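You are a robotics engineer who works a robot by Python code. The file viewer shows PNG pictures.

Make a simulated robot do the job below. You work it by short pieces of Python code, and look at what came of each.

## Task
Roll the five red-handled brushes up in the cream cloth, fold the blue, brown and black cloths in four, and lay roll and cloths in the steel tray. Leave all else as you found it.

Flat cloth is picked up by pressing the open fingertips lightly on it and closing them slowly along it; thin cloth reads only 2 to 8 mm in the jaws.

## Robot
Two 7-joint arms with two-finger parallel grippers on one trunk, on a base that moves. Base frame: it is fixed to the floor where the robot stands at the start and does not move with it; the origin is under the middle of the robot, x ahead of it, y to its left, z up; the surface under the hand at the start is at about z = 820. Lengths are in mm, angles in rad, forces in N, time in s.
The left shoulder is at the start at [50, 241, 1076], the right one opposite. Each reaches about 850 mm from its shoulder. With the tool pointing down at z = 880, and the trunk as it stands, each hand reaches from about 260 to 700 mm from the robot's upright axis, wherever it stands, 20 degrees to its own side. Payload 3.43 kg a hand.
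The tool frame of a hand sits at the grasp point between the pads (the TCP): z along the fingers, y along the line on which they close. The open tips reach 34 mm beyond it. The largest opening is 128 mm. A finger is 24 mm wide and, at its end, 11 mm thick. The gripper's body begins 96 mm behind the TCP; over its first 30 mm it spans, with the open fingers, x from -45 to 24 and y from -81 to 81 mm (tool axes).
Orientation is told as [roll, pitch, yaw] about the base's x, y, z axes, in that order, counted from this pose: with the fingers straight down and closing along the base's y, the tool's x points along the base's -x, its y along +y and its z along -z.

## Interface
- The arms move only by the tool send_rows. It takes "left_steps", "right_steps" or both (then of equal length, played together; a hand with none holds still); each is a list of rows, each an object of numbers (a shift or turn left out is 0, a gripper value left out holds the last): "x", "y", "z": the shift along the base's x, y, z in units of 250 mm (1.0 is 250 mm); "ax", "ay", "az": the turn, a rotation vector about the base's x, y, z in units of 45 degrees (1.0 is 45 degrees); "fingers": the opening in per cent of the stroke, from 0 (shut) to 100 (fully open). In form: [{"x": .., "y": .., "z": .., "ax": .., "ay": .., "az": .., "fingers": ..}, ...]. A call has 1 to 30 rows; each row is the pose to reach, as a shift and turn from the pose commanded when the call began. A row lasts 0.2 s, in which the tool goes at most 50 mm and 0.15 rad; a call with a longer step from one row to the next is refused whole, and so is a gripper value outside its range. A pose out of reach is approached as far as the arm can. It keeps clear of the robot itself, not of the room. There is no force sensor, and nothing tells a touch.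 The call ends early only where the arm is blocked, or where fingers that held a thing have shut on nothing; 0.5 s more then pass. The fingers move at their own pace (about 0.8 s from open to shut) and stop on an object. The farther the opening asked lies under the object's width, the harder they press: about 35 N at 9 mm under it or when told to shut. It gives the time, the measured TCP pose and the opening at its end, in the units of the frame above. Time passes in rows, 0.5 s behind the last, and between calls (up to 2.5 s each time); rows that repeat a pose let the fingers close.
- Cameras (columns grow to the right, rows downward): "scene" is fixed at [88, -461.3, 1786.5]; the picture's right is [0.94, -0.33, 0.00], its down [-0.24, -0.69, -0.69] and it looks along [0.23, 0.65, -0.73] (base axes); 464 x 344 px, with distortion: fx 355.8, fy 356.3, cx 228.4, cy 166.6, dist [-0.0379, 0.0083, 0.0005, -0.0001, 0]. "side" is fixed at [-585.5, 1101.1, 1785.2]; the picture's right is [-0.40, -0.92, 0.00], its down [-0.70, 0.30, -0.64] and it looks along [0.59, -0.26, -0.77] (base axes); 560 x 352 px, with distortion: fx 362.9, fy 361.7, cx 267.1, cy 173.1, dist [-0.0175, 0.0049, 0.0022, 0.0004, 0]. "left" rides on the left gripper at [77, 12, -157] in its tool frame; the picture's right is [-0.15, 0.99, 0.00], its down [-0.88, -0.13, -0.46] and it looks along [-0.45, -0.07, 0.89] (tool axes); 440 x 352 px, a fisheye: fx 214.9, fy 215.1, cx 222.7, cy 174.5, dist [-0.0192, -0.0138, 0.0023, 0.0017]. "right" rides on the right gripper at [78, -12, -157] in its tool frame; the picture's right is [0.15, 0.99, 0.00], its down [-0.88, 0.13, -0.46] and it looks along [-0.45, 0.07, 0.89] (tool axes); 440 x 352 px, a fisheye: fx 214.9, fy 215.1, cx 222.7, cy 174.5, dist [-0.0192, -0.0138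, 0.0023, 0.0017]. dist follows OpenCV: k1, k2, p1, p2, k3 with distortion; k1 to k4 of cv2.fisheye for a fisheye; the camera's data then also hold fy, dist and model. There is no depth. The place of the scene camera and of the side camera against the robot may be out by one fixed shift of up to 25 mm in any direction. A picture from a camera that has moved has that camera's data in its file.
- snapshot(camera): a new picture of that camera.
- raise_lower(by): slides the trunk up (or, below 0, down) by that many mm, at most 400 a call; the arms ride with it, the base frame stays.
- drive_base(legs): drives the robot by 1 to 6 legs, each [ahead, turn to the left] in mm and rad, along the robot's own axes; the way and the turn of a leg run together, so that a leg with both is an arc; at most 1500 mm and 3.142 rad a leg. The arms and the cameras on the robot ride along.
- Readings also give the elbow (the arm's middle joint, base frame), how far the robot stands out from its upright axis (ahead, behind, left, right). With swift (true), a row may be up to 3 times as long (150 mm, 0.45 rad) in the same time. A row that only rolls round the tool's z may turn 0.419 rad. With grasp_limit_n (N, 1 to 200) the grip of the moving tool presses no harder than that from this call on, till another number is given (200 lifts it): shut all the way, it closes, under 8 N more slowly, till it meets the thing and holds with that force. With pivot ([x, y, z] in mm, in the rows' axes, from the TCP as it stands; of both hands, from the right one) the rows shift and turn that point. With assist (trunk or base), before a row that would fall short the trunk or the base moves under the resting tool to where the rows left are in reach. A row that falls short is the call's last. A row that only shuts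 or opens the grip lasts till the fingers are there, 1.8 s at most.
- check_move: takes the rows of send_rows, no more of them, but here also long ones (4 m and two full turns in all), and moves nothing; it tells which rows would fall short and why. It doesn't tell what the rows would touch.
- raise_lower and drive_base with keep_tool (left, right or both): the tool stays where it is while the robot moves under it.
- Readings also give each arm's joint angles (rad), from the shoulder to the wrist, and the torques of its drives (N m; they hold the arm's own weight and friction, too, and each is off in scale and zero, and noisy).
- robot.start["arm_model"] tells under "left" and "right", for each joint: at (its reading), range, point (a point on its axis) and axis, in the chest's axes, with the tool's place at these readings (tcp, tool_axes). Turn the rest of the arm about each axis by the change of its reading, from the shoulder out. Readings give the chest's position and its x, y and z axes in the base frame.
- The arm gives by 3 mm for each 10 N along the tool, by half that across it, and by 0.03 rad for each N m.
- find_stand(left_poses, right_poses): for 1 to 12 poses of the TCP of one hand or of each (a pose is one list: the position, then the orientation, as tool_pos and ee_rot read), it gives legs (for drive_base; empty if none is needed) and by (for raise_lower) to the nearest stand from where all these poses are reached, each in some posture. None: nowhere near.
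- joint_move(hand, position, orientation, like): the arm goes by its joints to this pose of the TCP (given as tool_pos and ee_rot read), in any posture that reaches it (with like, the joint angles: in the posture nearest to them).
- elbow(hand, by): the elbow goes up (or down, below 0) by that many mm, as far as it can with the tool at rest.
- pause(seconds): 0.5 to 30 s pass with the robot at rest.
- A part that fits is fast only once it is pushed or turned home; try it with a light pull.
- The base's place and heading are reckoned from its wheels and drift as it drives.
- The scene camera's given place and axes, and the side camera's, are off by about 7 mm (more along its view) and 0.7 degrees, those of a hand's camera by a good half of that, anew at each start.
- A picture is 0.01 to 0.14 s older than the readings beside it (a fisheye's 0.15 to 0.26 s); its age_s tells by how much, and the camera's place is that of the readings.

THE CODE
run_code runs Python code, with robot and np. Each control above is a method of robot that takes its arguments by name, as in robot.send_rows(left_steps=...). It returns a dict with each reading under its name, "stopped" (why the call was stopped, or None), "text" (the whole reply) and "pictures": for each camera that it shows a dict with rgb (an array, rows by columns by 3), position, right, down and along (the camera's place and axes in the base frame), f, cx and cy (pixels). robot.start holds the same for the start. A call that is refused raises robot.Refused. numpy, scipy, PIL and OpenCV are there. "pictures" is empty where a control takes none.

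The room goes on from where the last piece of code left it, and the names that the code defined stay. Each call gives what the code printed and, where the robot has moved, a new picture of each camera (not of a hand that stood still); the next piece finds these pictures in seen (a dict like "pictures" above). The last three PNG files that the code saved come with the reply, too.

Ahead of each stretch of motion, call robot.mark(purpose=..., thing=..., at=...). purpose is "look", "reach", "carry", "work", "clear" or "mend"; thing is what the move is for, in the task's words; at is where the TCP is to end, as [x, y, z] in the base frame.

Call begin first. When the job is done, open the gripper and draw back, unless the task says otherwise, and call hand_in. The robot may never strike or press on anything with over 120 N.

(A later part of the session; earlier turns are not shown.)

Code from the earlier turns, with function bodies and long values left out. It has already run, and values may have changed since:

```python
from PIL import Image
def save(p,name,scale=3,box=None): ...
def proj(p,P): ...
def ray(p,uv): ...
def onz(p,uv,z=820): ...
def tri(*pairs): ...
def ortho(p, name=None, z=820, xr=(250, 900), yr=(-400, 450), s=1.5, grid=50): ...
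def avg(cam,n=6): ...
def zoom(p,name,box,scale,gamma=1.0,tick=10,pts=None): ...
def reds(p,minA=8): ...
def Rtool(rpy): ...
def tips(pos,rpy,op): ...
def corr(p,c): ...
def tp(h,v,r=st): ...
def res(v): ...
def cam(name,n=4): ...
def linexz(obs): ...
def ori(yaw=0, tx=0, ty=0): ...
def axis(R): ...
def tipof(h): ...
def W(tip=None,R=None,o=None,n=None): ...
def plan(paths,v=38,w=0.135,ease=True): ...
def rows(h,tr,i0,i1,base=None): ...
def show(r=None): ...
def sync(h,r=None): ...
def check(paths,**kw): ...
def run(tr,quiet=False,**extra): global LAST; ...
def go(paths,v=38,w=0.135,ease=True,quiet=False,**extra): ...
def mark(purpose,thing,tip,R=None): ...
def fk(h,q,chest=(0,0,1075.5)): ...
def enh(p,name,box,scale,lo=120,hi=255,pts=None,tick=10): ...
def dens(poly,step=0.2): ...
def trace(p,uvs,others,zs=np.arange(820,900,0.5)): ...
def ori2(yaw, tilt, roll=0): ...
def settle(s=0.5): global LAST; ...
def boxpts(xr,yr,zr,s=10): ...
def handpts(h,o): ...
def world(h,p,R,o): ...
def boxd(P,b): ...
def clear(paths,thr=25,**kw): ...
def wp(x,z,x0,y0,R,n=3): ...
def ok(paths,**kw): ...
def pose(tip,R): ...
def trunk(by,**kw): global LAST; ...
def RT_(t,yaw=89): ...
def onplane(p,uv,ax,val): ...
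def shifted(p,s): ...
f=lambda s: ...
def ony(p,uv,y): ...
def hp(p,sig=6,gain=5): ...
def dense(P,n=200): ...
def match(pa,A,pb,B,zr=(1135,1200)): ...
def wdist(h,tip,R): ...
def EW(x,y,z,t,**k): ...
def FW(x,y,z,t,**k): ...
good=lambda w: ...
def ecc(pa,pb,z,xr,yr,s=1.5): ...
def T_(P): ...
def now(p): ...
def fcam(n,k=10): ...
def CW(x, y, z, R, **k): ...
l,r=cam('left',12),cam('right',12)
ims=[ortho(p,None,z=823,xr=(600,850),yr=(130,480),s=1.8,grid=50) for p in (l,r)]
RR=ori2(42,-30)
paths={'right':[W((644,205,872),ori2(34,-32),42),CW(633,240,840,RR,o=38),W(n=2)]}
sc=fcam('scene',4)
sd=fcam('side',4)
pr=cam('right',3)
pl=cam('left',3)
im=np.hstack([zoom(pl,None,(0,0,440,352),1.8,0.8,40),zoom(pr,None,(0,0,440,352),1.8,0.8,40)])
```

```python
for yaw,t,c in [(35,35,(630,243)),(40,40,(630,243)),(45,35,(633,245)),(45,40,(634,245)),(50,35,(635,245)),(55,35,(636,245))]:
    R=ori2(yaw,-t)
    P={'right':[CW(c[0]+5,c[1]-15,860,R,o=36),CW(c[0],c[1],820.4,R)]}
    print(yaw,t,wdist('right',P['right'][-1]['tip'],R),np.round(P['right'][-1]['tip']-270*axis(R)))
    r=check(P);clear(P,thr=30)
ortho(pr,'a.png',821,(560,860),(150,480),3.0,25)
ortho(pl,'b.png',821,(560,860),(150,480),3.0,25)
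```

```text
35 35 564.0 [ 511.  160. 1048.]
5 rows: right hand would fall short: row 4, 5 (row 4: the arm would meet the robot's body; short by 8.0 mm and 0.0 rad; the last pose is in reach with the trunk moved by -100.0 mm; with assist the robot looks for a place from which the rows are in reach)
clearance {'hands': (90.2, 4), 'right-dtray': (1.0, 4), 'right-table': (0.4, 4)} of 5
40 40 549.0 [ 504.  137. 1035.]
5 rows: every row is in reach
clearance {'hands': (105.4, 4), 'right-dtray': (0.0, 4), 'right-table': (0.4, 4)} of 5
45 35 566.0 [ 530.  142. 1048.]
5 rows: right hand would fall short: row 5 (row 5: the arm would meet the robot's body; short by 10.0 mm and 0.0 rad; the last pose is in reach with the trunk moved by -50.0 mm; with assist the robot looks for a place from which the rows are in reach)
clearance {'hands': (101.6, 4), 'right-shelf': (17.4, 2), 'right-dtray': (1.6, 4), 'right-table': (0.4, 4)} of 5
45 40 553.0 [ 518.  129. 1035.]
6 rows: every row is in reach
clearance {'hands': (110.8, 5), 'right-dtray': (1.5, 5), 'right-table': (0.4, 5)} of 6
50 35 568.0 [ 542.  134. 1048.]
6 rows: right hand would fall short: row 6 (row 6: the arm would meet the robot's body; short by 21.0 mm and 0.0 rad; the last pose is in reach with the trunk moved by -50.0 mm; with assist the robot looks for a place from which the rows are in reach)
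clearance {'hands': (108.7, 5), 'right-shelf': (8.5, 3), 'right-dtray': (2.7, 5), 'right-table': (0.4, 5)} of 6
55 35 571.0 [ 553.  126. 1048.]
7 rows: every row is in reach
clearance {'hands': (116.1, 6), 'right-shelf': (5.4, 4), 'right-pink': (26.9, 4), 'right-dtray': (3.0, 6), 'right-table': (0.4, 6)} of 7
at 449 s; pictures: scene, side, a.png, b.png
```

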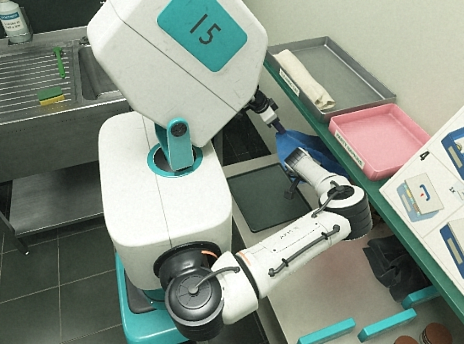

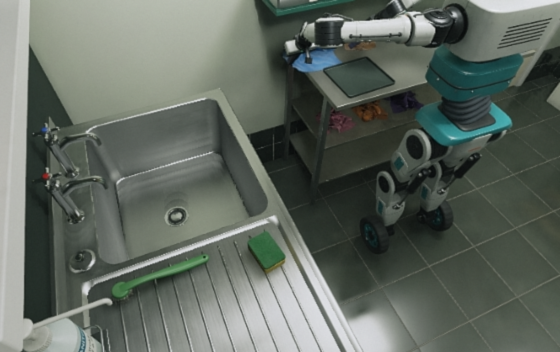

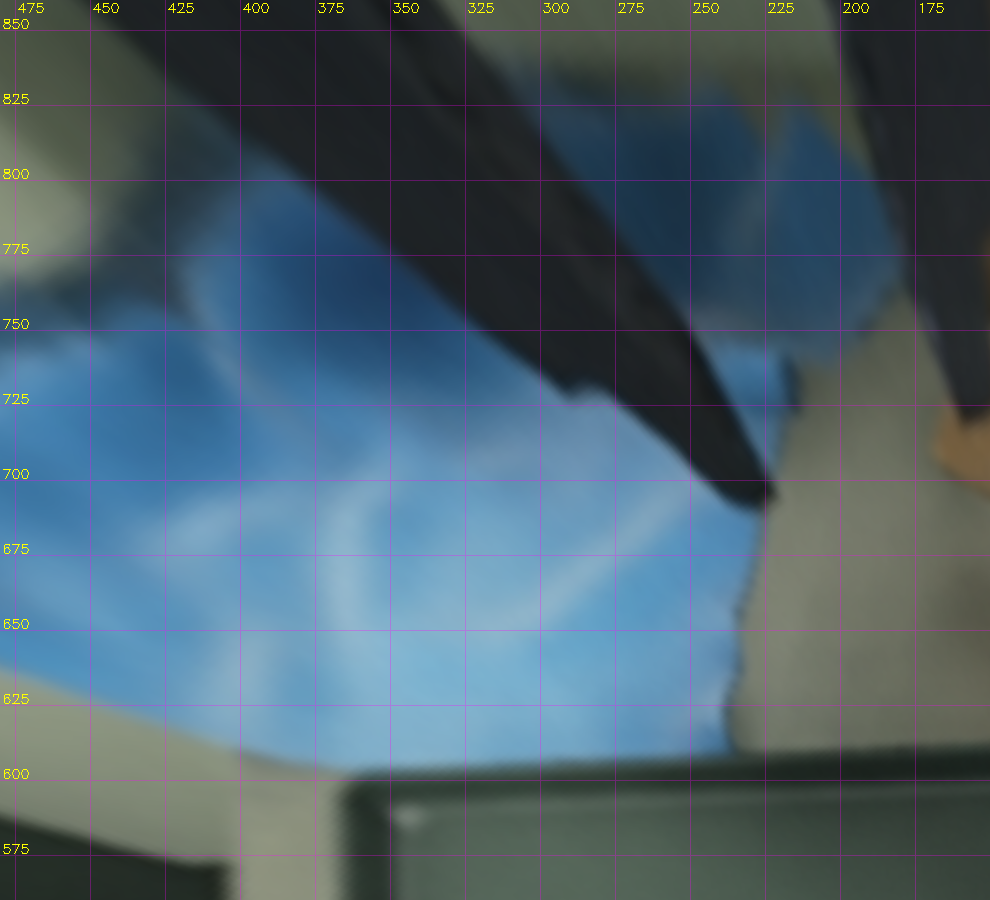

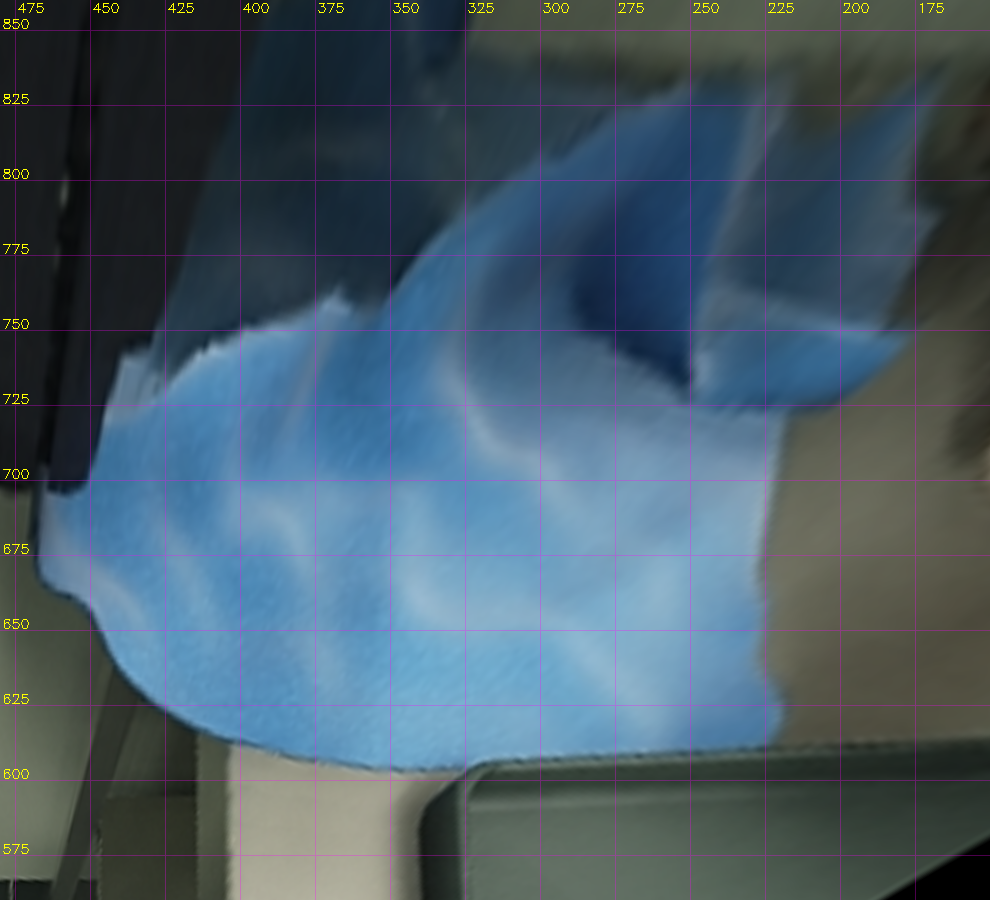

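```python
R=ori2(39,-40)
P={'right':[CW(638,234,852,R,o=37),CW(635,242.5,820.4,R,n=4),W(n=1),W(o=0,n=8),W(n=1)]}
ok(P);clear(P,thr=30)
mark('reach','blue cloth',P['right'][1]['tip'],R)
go(P)
pr=cam('right',3);pl=cam('left',3)
im=np.hstack([zoom(pl,None,(0,60,240,260),3.2,0.8,20),zoom(pr,None,(120,60,400,260),3.2,0.8,20)])
Image.fromarray(im).save('b.png')
```

```text
17 rows: every row is in reach
clearance {'hands': (103.9, 16), 'right-dtray': (3.4, 6), 'right-table': (0.4, 16)} of 17
left tip [661.6 470.4 858.3] err [-0.5  0.4  0.2] [ 0.1 -0.1 -0. ] open 2.2 elb [254.0, 550.0, 1222.0] q [ 1.66  1.35 -2.15  1.69 -2.05  0.54 -2.45] tau [10.2 -0.9  6.4 -0.5 -0.2 -0.5  0. ]
right tip [642.5 248.2 829.2] err [ 0.2 -0.   1. ] [-0.  -0.1 -0.2] open 0.8 elb [421.0, -132.0, 1131.0] q [ 1.26 -0.28 -1.85  1.02 -2.34  0.77 -2.15] tau [12.5 -2.2  4.4  0.5  0.   0.  -0. ]
t 459.2 chest [99.3, 14.9, 1226.0] stopped None
at 459 s; pictures: scene, right, side, b.png
```

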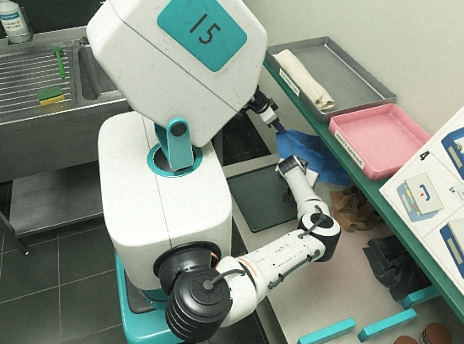

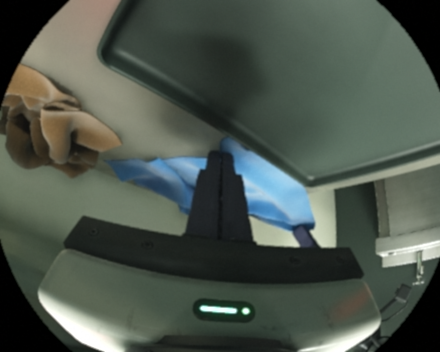

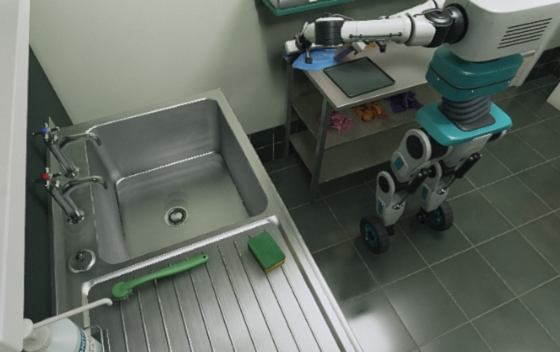

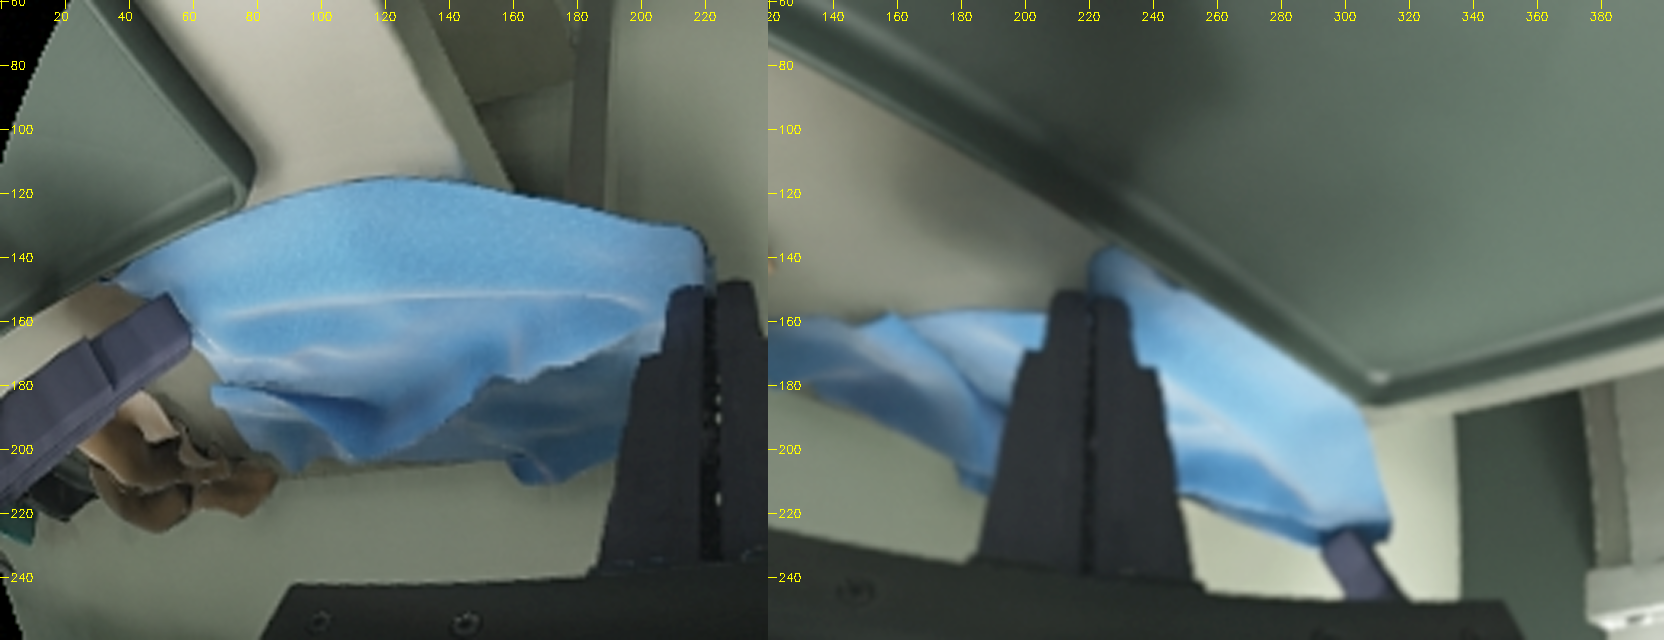

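```python
R1=ori2(32,-36)
P={'right':[W((640,243,862),ori2(38,-39),n=3),W((610,205,925),R1,n=4),W(n=2)],
   'left':[W((655,463,875),ori2(0,-35),n=3),W((612,427,930),ori2(0,-35),n=4),W(n=2)]}
ok(P);clear(P,thr=30)
mark('carry','blue cloth',P['right'][1]['tip'],R1)
go(P)
pr=cam('right',3);pl=cam('left',3)
im=np.hstack([zoom(pl,None,(0,60,260,280),3.0,0.8,20),zoom(pr,None,(120,60,400,280),3.0,0.8,20)])
Image.fromarray(im).save('b.png')
```

```text
9 rows: every row is in reach
clearance {'hands': (88.1, 8), 'right-shelf': (23.7, 8), 'right-dtray': (16.2, 0), 'right-table': (8.8, 0)} of 9
left tip [611.5 427.8 930.4] err [-0.6  0.8  0.3] [ 0.1 -0.1 -0. ] open 2.2 elb [197.0, 562.0, 1223.0] q [ 1.78  1.54 -2.04  2.04 -2.1   0.84 -2.4 ] tau [ 7.8 -2.8  6.4 -0.1 -0.2 -0.6  0. ]
right tip [609.7 205.4 925.1] err [-0.3  0.3  0.1] [0.1 0.1 0.2] open 0.7 elb [445.0, -175.0, 1193.0] q [ 1.48 -0.14 -1.74  1.41 -2.22  1.09 -1.98] tau [14.6 -0.1  7.   0.4 -0.4 -0.1 -0. ]
t 461.1 chest [99.6, 15.2, 1226.0] stopped None
at 462 s; pictures: scene, right, left, side, b.png
```

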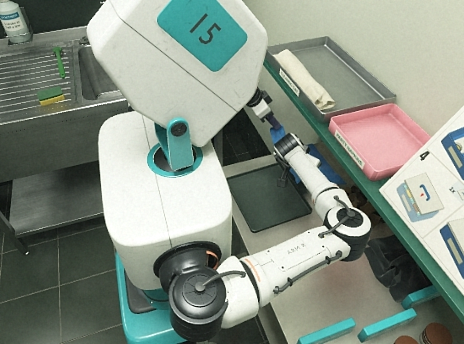

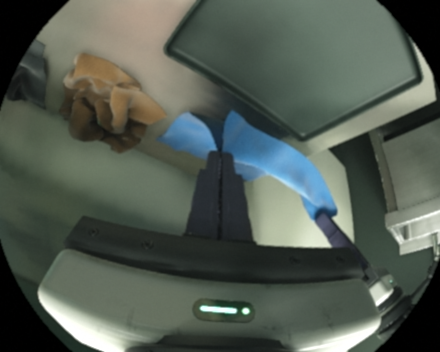

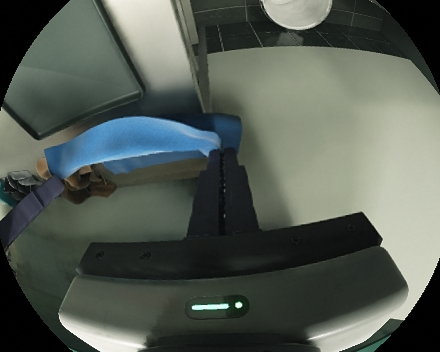

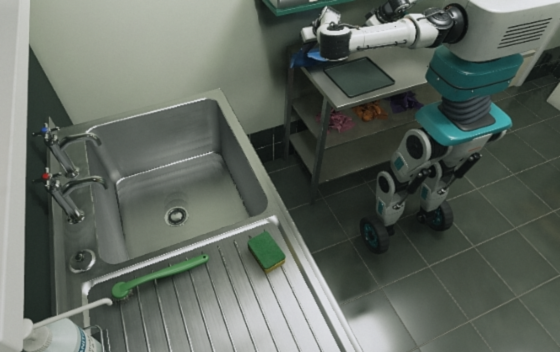

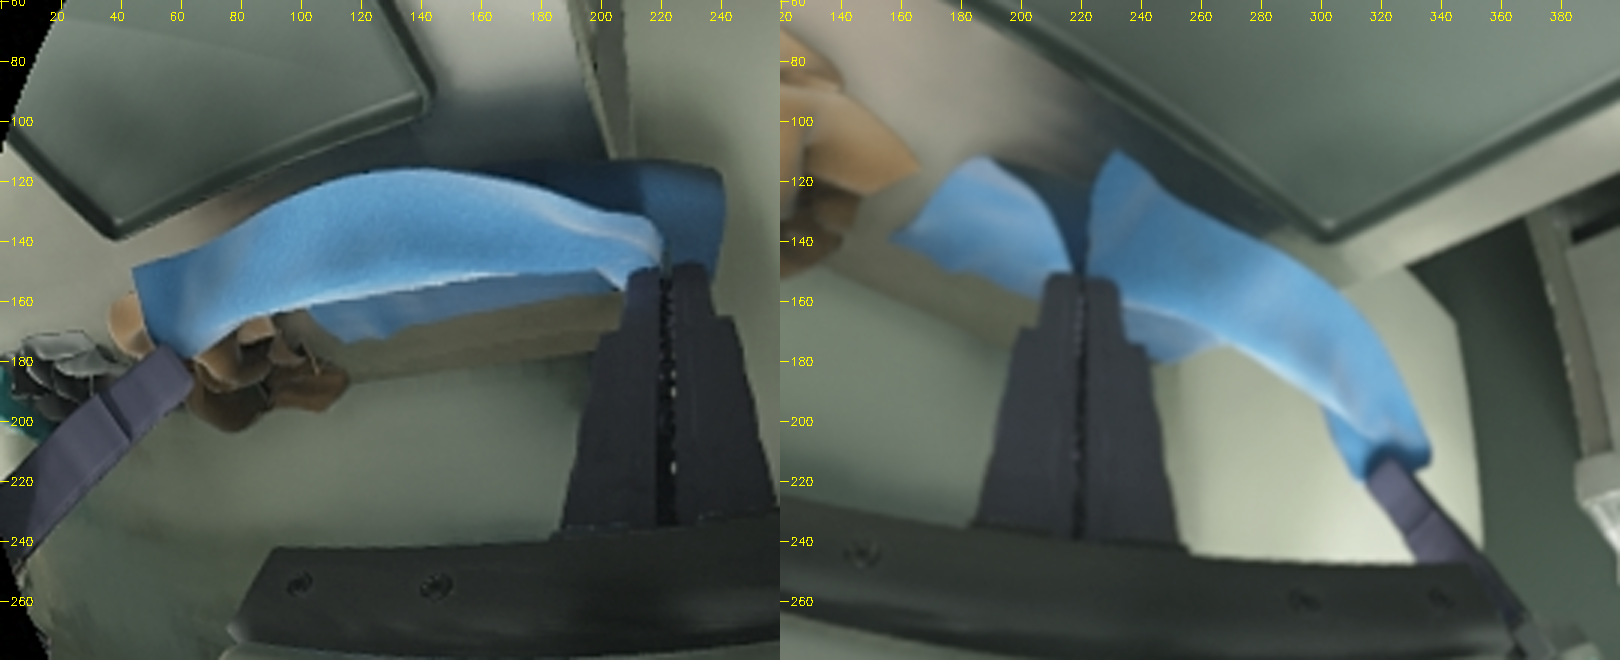

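```python
P={'right':[W((555,140,1015),ori2(26,-32)),W((490,10,1105),ori2(20,-24)),W((440,-185,1115),ori2(15,-12)),W(n=3)],
   'left':[W((556,361,1020),ori2(0,-32)),W((490,231,1112),ori2(0,-24)),W((440,36,1125),ori2(0,-12)),W(n=3)]}
ok(P,v=34);clear(P,thr=45,v=34)
mark('carry','blue cloth',P['right'][2]['tip'],P['right'][2]['R'])
go(P,v=34)
pr=cam('right',3);pl=cam('left',3);sc=fcam('scene',4);sd=fcam('side',4)
im=np.hstack([zoom(pl,None,(60,20,320,240),3.0,0.8,20),zoom(pr,None,(120,20,400,240),3.0,0.8,20)])
Image.fromarray(im).save('b.png')
zoom(sc,'a.png',(200,100,420,344),3.6,gamma=0.8,tick=20)
zoom(sd,'c.png',(320,0,500,130),5.5,gamma=0.8,tick=20)
```

```text
23 rows: every row is in reach
clearance {'hands': (51.7, 19), 'right-shelf': (4.7, 1), 'right-pink': (26.6, 2), 'left-shelf': (39.0, 1)} of 23
left tip [ 440.    35.9 1124.9] err [-0.  -0.2 -0.2] [ 0.1 -0.1  0. ] open 2.2 elb [401.0, 335.0, 1402.0] q [ 2.21  0.36 -1.6   2.04 -1.16  1.52 -1.44] tau [11.2  1.6  5.1 -3.5 -0.2  0.   0.1]
right tip [ 439.7 -184.8 1115. ] err [-0.3  0.2  0. ] [-0.1 -0.  -0. ] open 0.7 elb [326.0, -473.0, 1270.0] q [ 1.75  0.93 -1.15  2.28 -1.29  1.82 -2.04] tau [10.2 -1.   4.9 -2.4 -0.1 -0.   0. ]
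t 466.3 chest [99.6, 15.1, 1225.8] stopped None
at 468 s; pictures: scene, right, left, side, b.png, a.png, c.png
```

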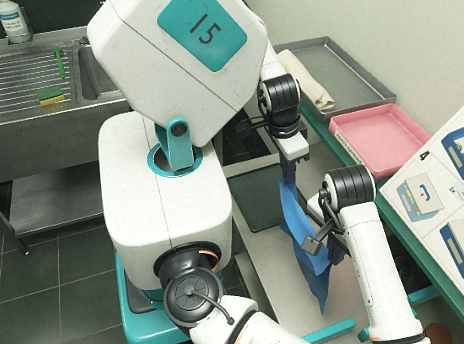

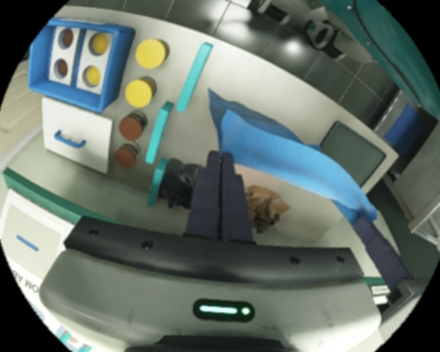

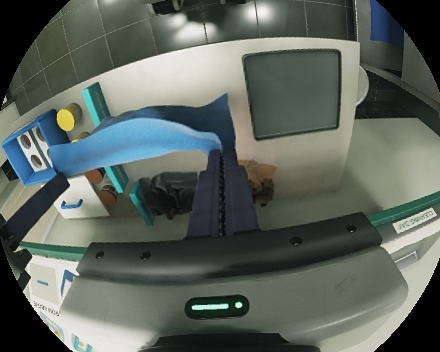

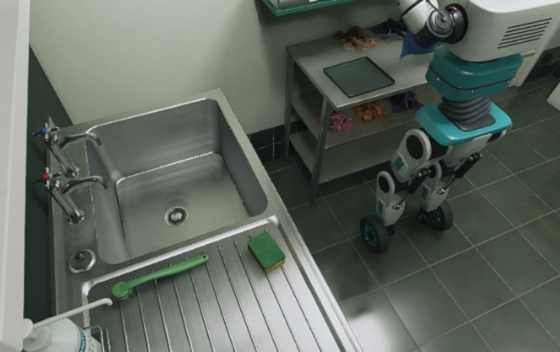

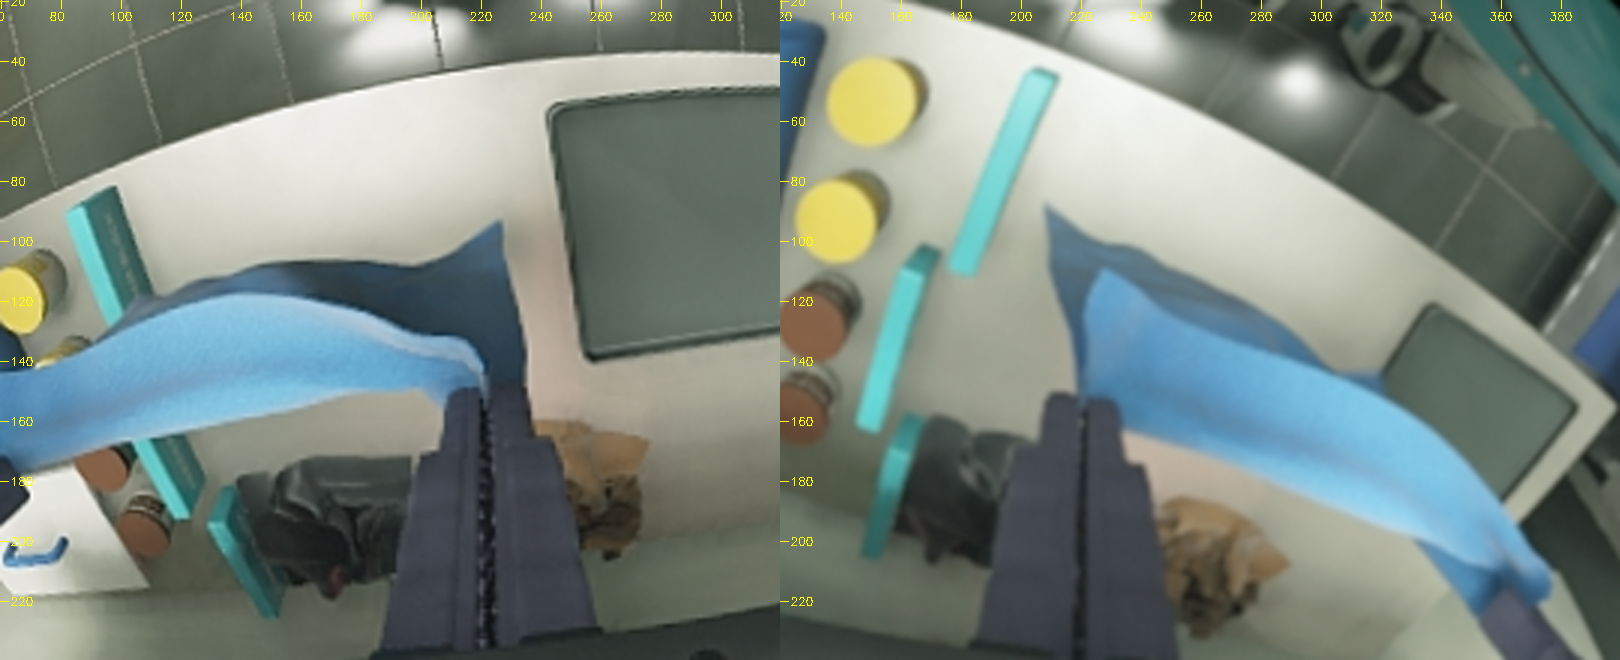

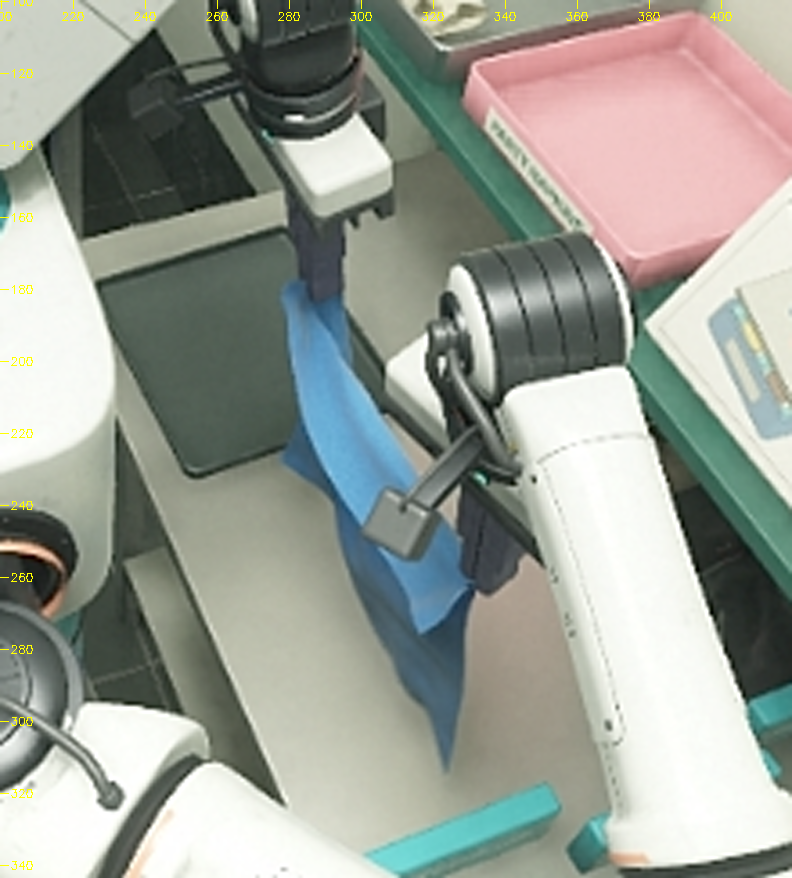

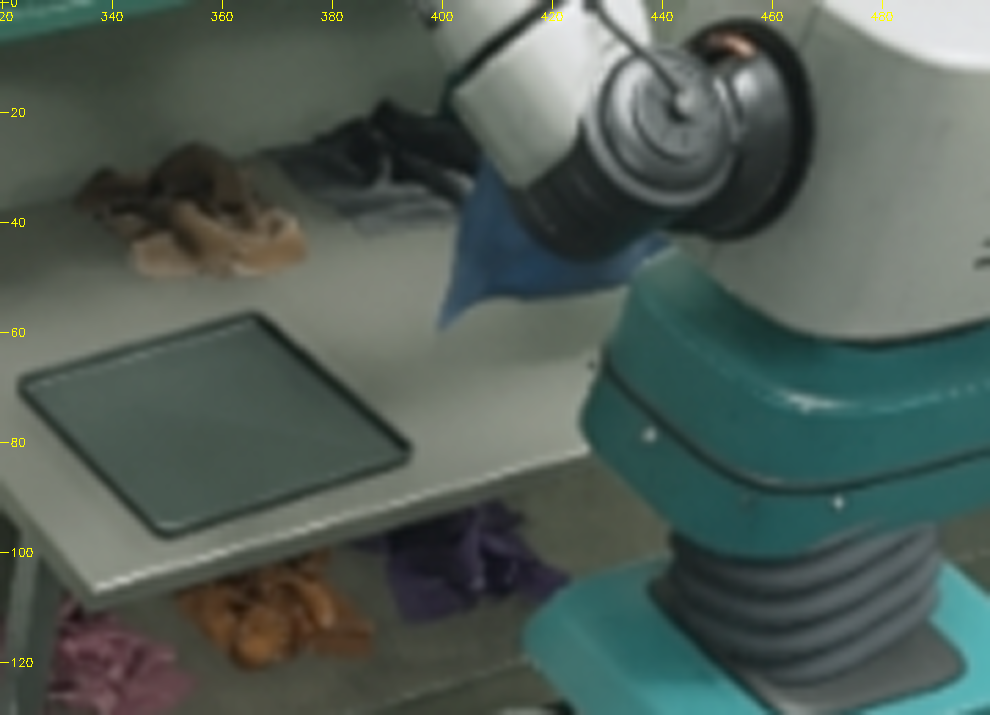

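```python
print('BL',tri((pl,(226.3,92.8)),(sc,(278,228)),(sd,(399.5,59.5))),tri((pl,(226.3,92.8)),(sc,(278,228))),tri((pl,(226.3,92.8)),(sd,(399.5,59.5))))
print('BR',tri((pr,(207.7,87.3)),(sc,(323.6,314))))
print('TR',tri((pr,(226.7,109)),(sc,(316.3,275.3))))
print('check R tip',proj(sc,[439.7,-184.8,1115]),proj(sc,[440,36,1125]))
zoom(pl,'a.png',(170,80,260,180),9,0.8,10)
zoom(pr,'b.png',(300,150,400,250),9,0.8,10)
zoom(pl,'c.png',(20,90,130,210),8,0.8,10)
```

```text
BL (array([449.6,  50.4, 889.1]), [0.5, 2.4, 2.7]) (array([448.8,  50. , 887.5]), [1.0, 1.0]) (array([450.4,  50.8, 890. ]), [1.5, 1.5])
BR (array([ 442.1, -219.7,  900.2]), [4.2, 4.2])
TR (array([ 396.6, -197.3, 1092.2]), [1.5, 1.5])
check R tip [[333.43568346 258.53797273]] [[287.94859272 178.54924546]]
at 468 s; pictures: a.png, b.png, c.png
```

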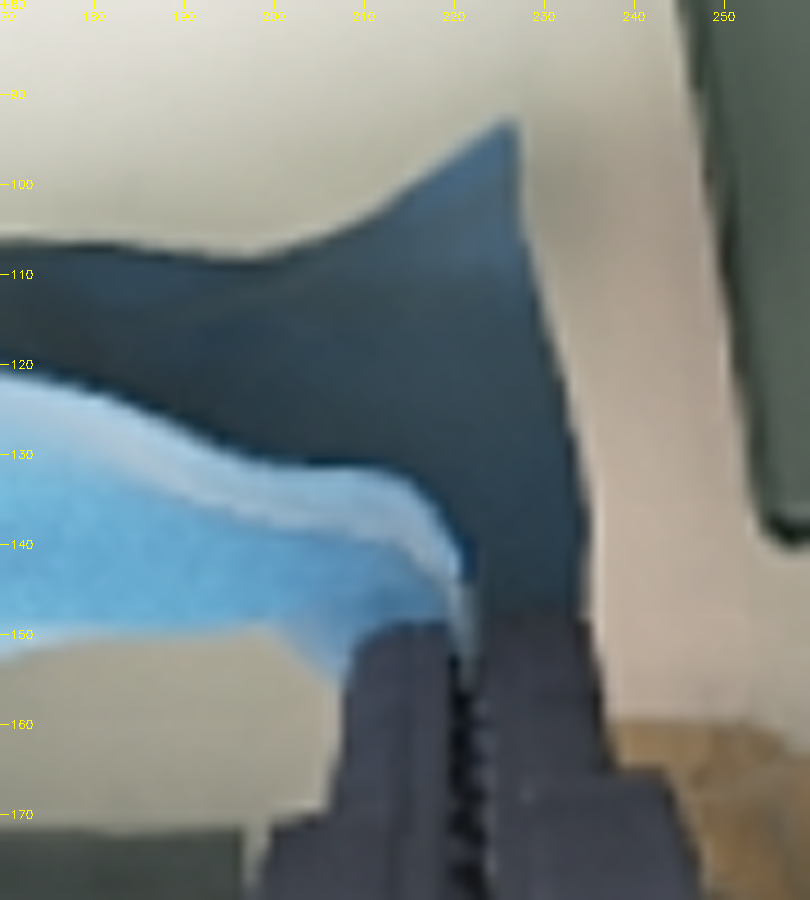

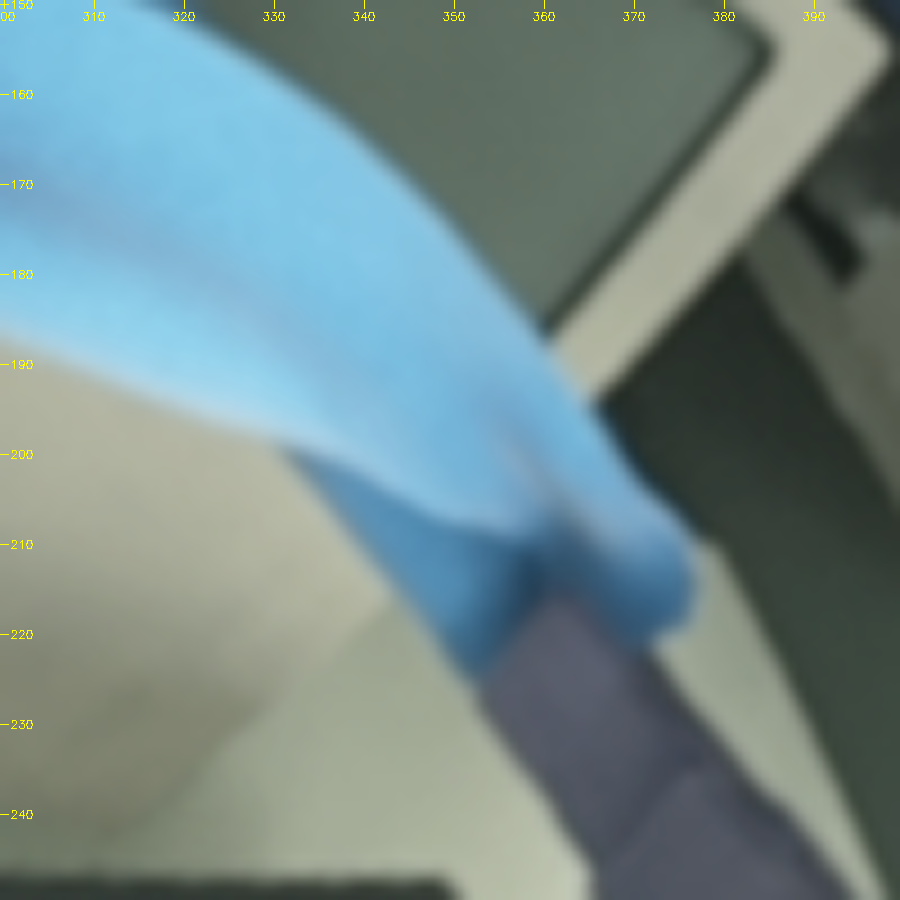

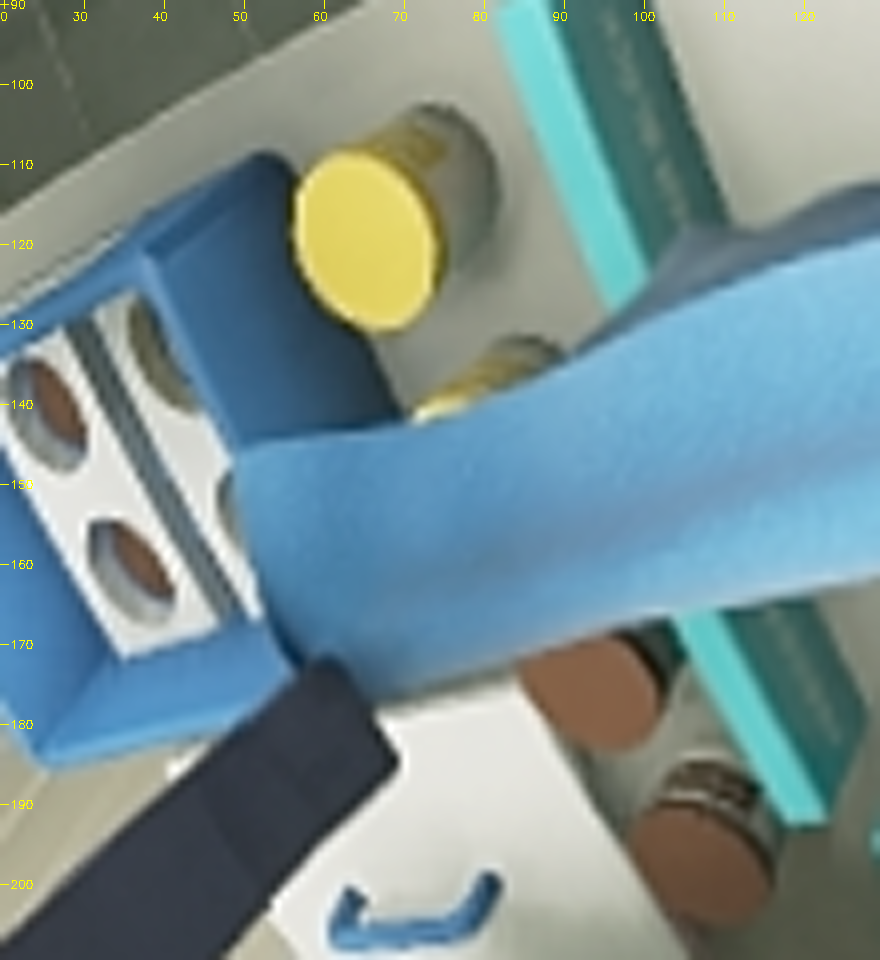

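```python
print('BR',tri((pr,(207.7,87.3)),(pl,(105.5,117.7))))
print('TR',tri((pr,(226.7,109)),(pl,(49,144.7))))
print('BL in right',proj(pr,[450,50.4,889]))
zoom(pr,'b.png',(195,75,345,175),7,0.8,10,pts=[[450,50.4,889]])
zoom(pl,'a.png',(90,80,240,160),7,0.8,10)
def safe(paths,lim={},thr=30,**kw):
    import io,contextlib,ast
    b=io.StringIO()
    with contextlib.redirect_stdout(b): clear(paths,thr=thr,**kw)
    s=b.getvalue();print(s.strip());d=ast.literal_eval(s[s.index('{'):s.rindex('}')+1])
    for k,(v,i) in d.items():
        l=lim.get(k,lim.get(k.split('-')[-1],-1.0 if 'table' in k else 10))
        assert v>=l,(k,v,i)
    ok(paths,**kw)
```

```text
BR (array([ 443.6, -218.1,  888.5]), [2.2, 2.2])
TR (array([ 394.2, -197. , 1092. ]), [0.8, 0.8])
BL in right [[317.68299115 144.39599167]]
at 468 s; pictures: b.png, a.png
```

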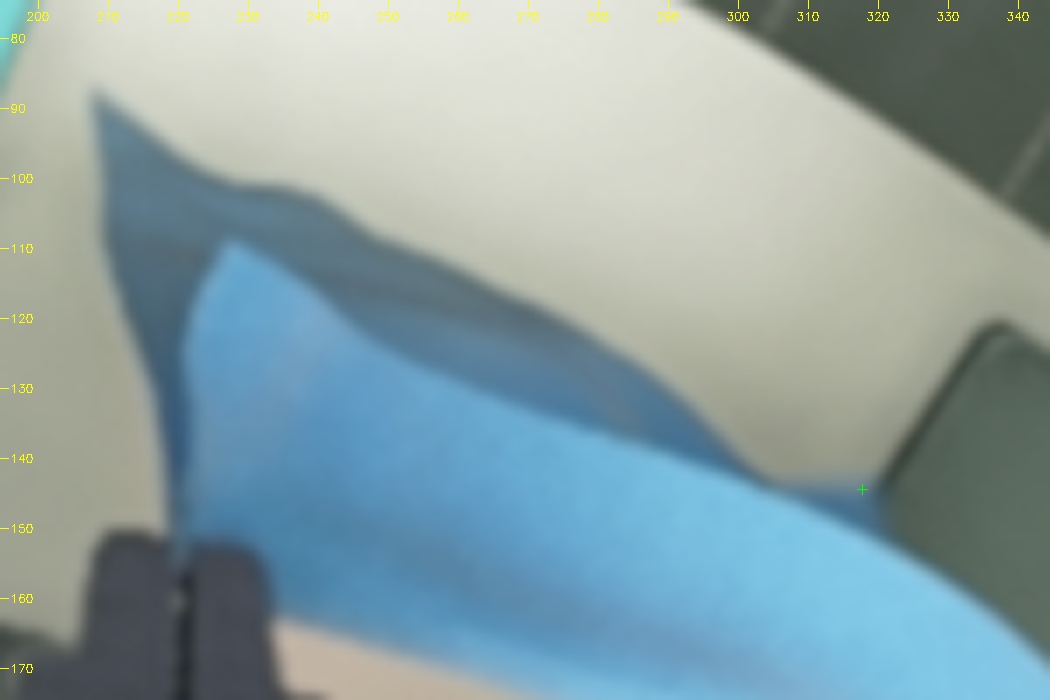

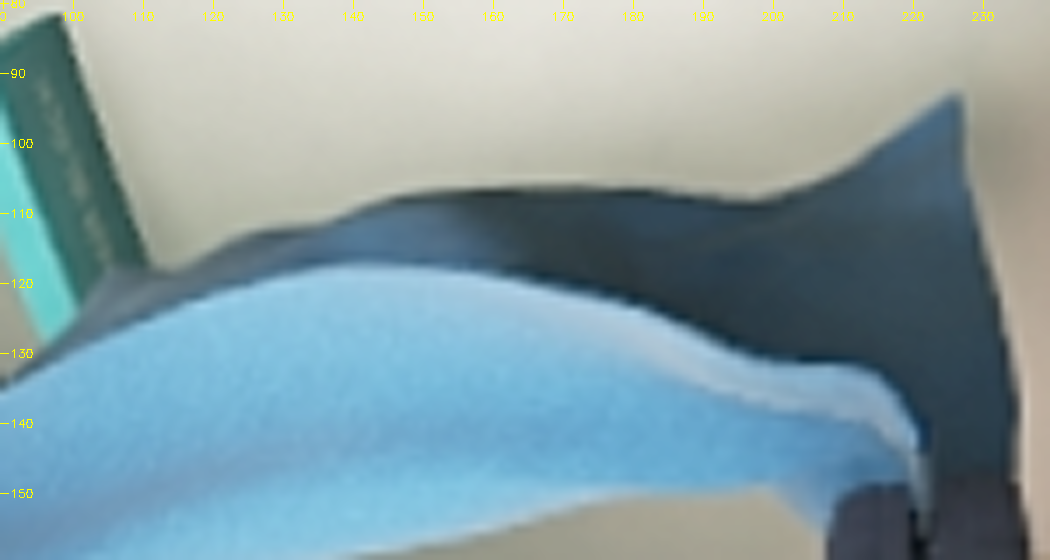

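```python
Rr=ori2(12,-14);Rl=ori2(0,-14)
pts=[(392,1064,4),(422,1034,2),(480,982,3),(548,918,4)]
P={'right':[W((x,-171,z),Rr,n=n) for x,z,n in pts]+[W(n=2)],
   'left':[W((x,50,z+10),Rl,n=n) for x,z,n in pts]+[W(n=2)]}
safe(P,thr=45)
mark('work','blue cloth',P['right'][3]['tip'],Rr)
go(P)
pr=cam('right',3);pl=cam('left',3);sc=fcam('scene',4);sd=fcam('side',4)
im=np.hstack([ortho(pl,None,821,(340,640),(-260,120),2.2,25),ortho(pr,None,821,(340,640),(-260,120),2.2,25)])
Image.fromarray(im).save('b.png')
zoom(sc,'a.png',(220,160,400,344),4.5,gamma=0.8,tick=20)
```

```text
clearance {'hands': (51.9, 0), 'right-shelf': (26.3, 14), 'right-chest': (30.5, 3), 'left-shelf': (38.4, 12), 'left-chest': (14.2, 3)} of 15
15 rows: left hand would fall short: row 4 (row 4: the arm would meet the robot's body; short by 11.0 mm and 0.0 rad; another posture of the arm reaches the last pose; with assist the robot looks for a place from which the rows are in reach)
right hand would fall short: row 4, 5 (row 4: joint 4 at its end (1 is at the shoulder); short by 10.0 mm and 0.017 rad; another posture of the arm reaches the last pose; with assist the robot looks for a place from which the rows are in reach)
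Traceback (most recent call last):
  File "code148", line 5, in <module>
    safe(P,thr=45)
    ~~~~^^^^^^^^^^
  File "code147", line 14, in safe
    ok(paths,**kw)
    ~~^^^^^^^^^^^^
  File "code53", line 3, in ok
    r=check(paths,**kw);assert r.get('every row is in reach') is not None or 'every row is in reach' in r['text']
                               ^^^^^^^^^^^^^^^^^^^^^^^^^^^^^^^^^^^^^^^^^^^^^^^^^^^^^^^^^^^^^^^^^^^^^^^^^^^^^^^^^^
AssertionError
at 468 s; pictures: scene, side
```

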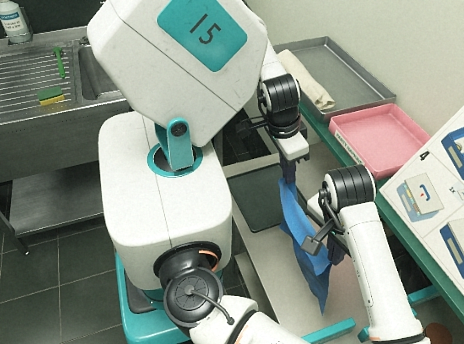

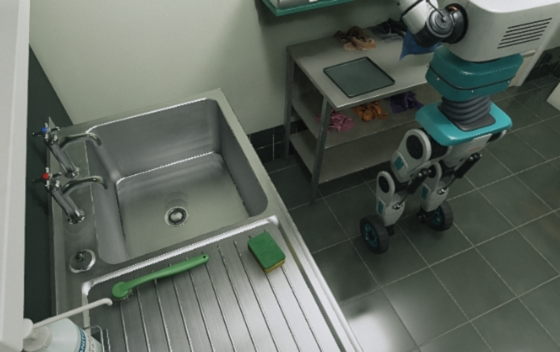

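```python
pts=[(408,1064,-4,4),(436,1034,-6,2),(494,982,-13,3),(562,918,-20,4)]
P={'right':[W((x,-171,z),ori2(12,t),n=n) for x,z,t,n in pts]+[W(n=2)],
   'left':[W((x,50,z+10),ori2(0,t),n=n) for x,z,t,n in pts]+[W(n=2)]}
safe(P,thr=45)
mark('work','blue cloth',P['right'][3]['tip'],P['right'][3]['R'])
go(P)
pr=cam('right',3);pl=cam('left',3);sc=fcam('scene',4);sd=fcam('side',4)
im=np.hstack([ortho(pl,None,821,(340,640),(-260,120),2.2,25),ortho(pr,None,821,(340,640),(-260,120),2.2,25)])
Image.fromarray(im).save('b.png')
zoom(sc,'a.png',(220,160,400,344),4.5,gamma=0.8,tick=20)
```

```text
clearance {'hands': (47.8, 3), 'right-shelf': (29.2, 11), 'left-shelf': (43.0, 11)} of 15
15 rows: every row is in reach
left tip [562.1  49.9 927.9] err [ 0.1  0.  -0. ] [-0.1  0.  -0. ] open 2.2 elb [451.1, 326.0, 1300.0] q [ 1.85  0.33 -2.01  1.95 -1.82  1.18 -1.42] tau [14.8  0.5  5.9 -1.2 -0.2  0.1  0. ]
right tip [ 561.9 -170.9  917.8] err [-0.1  0.2 -0.1] [-0.1 -0.  -0.1] open 0.7 elb [341.0, -460.0, 1177.0] q [ 1.33  0.87 -1.48  2.1  -2.05  1.37 -2.13] tau [11.6  0.6  6.3  0.8 -0.2 -0.1  0. ]
t 470.9 chest [99.6, 15.1, 1226.3] stopped None
at 471 s; pictures: scene, right, left, side, b.png, a.png
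```

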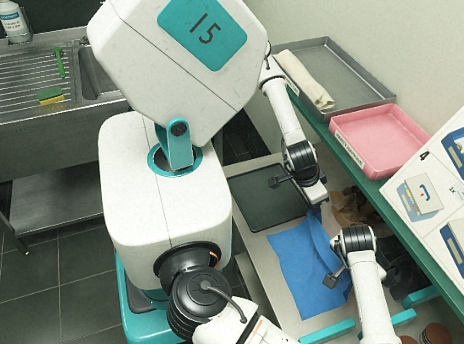

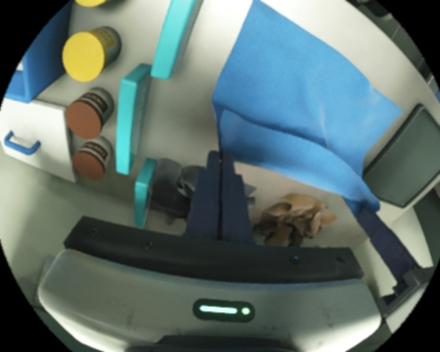

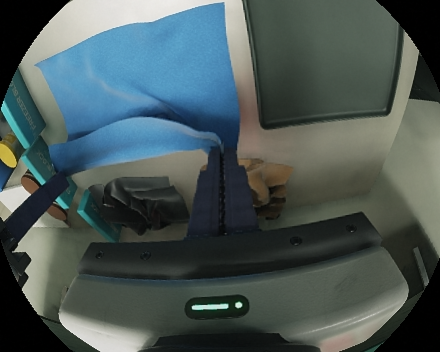

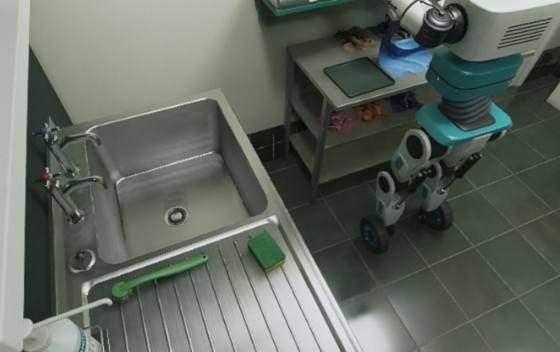

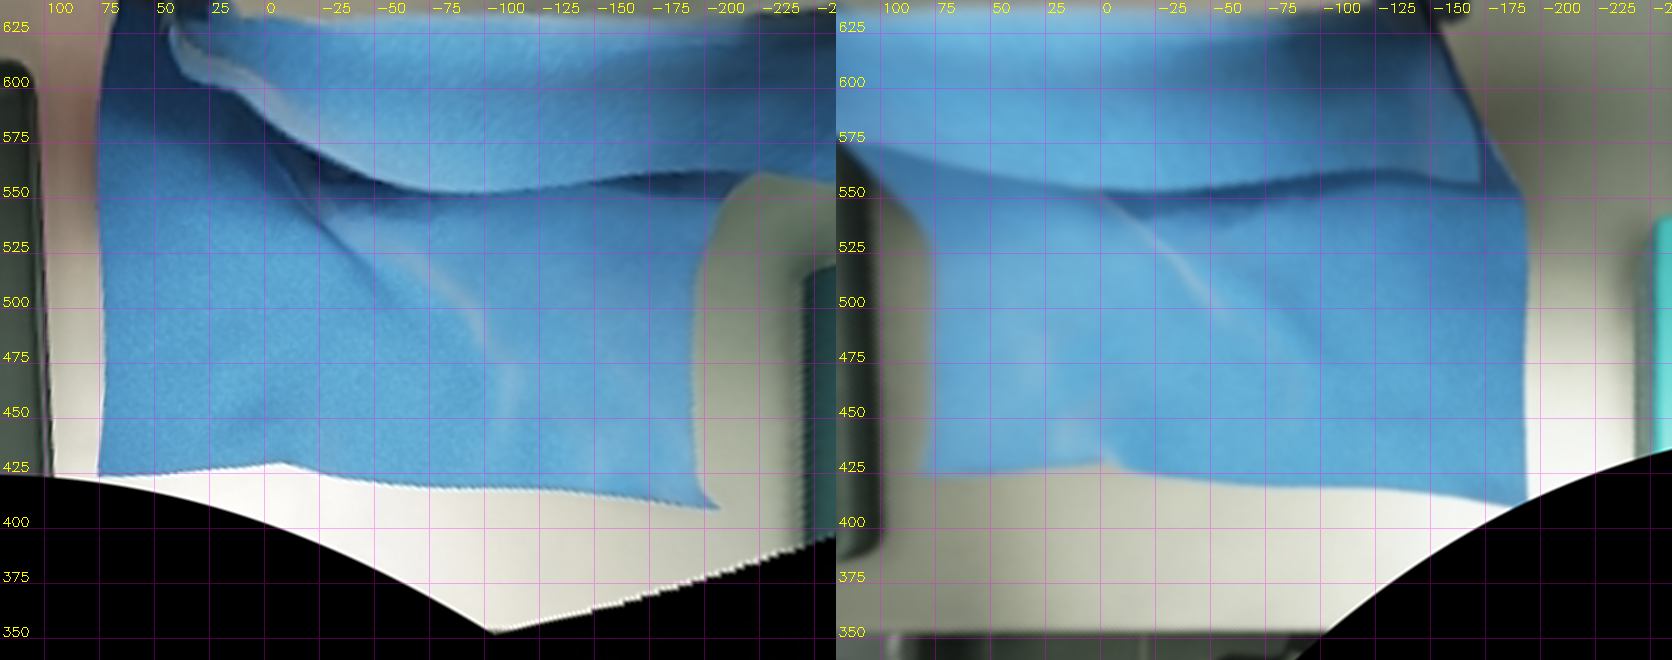

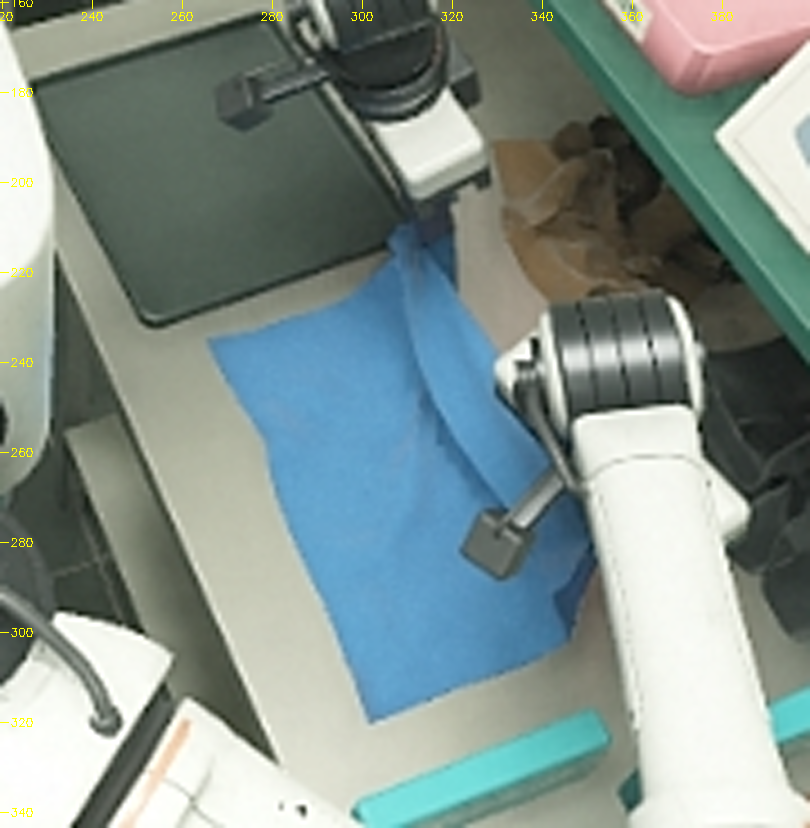

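```python
zoom(pl,'a.png',(40,90,250,190),6,0.8,10)
zoom(pr,'b.png',(205,95,390,225),6,0.8,10)
zoom(sc,'c.png',(295,200,360,300),9,0.8,10)
```

```text
at 471 s; pictures: a.png, b.png, c.png
```

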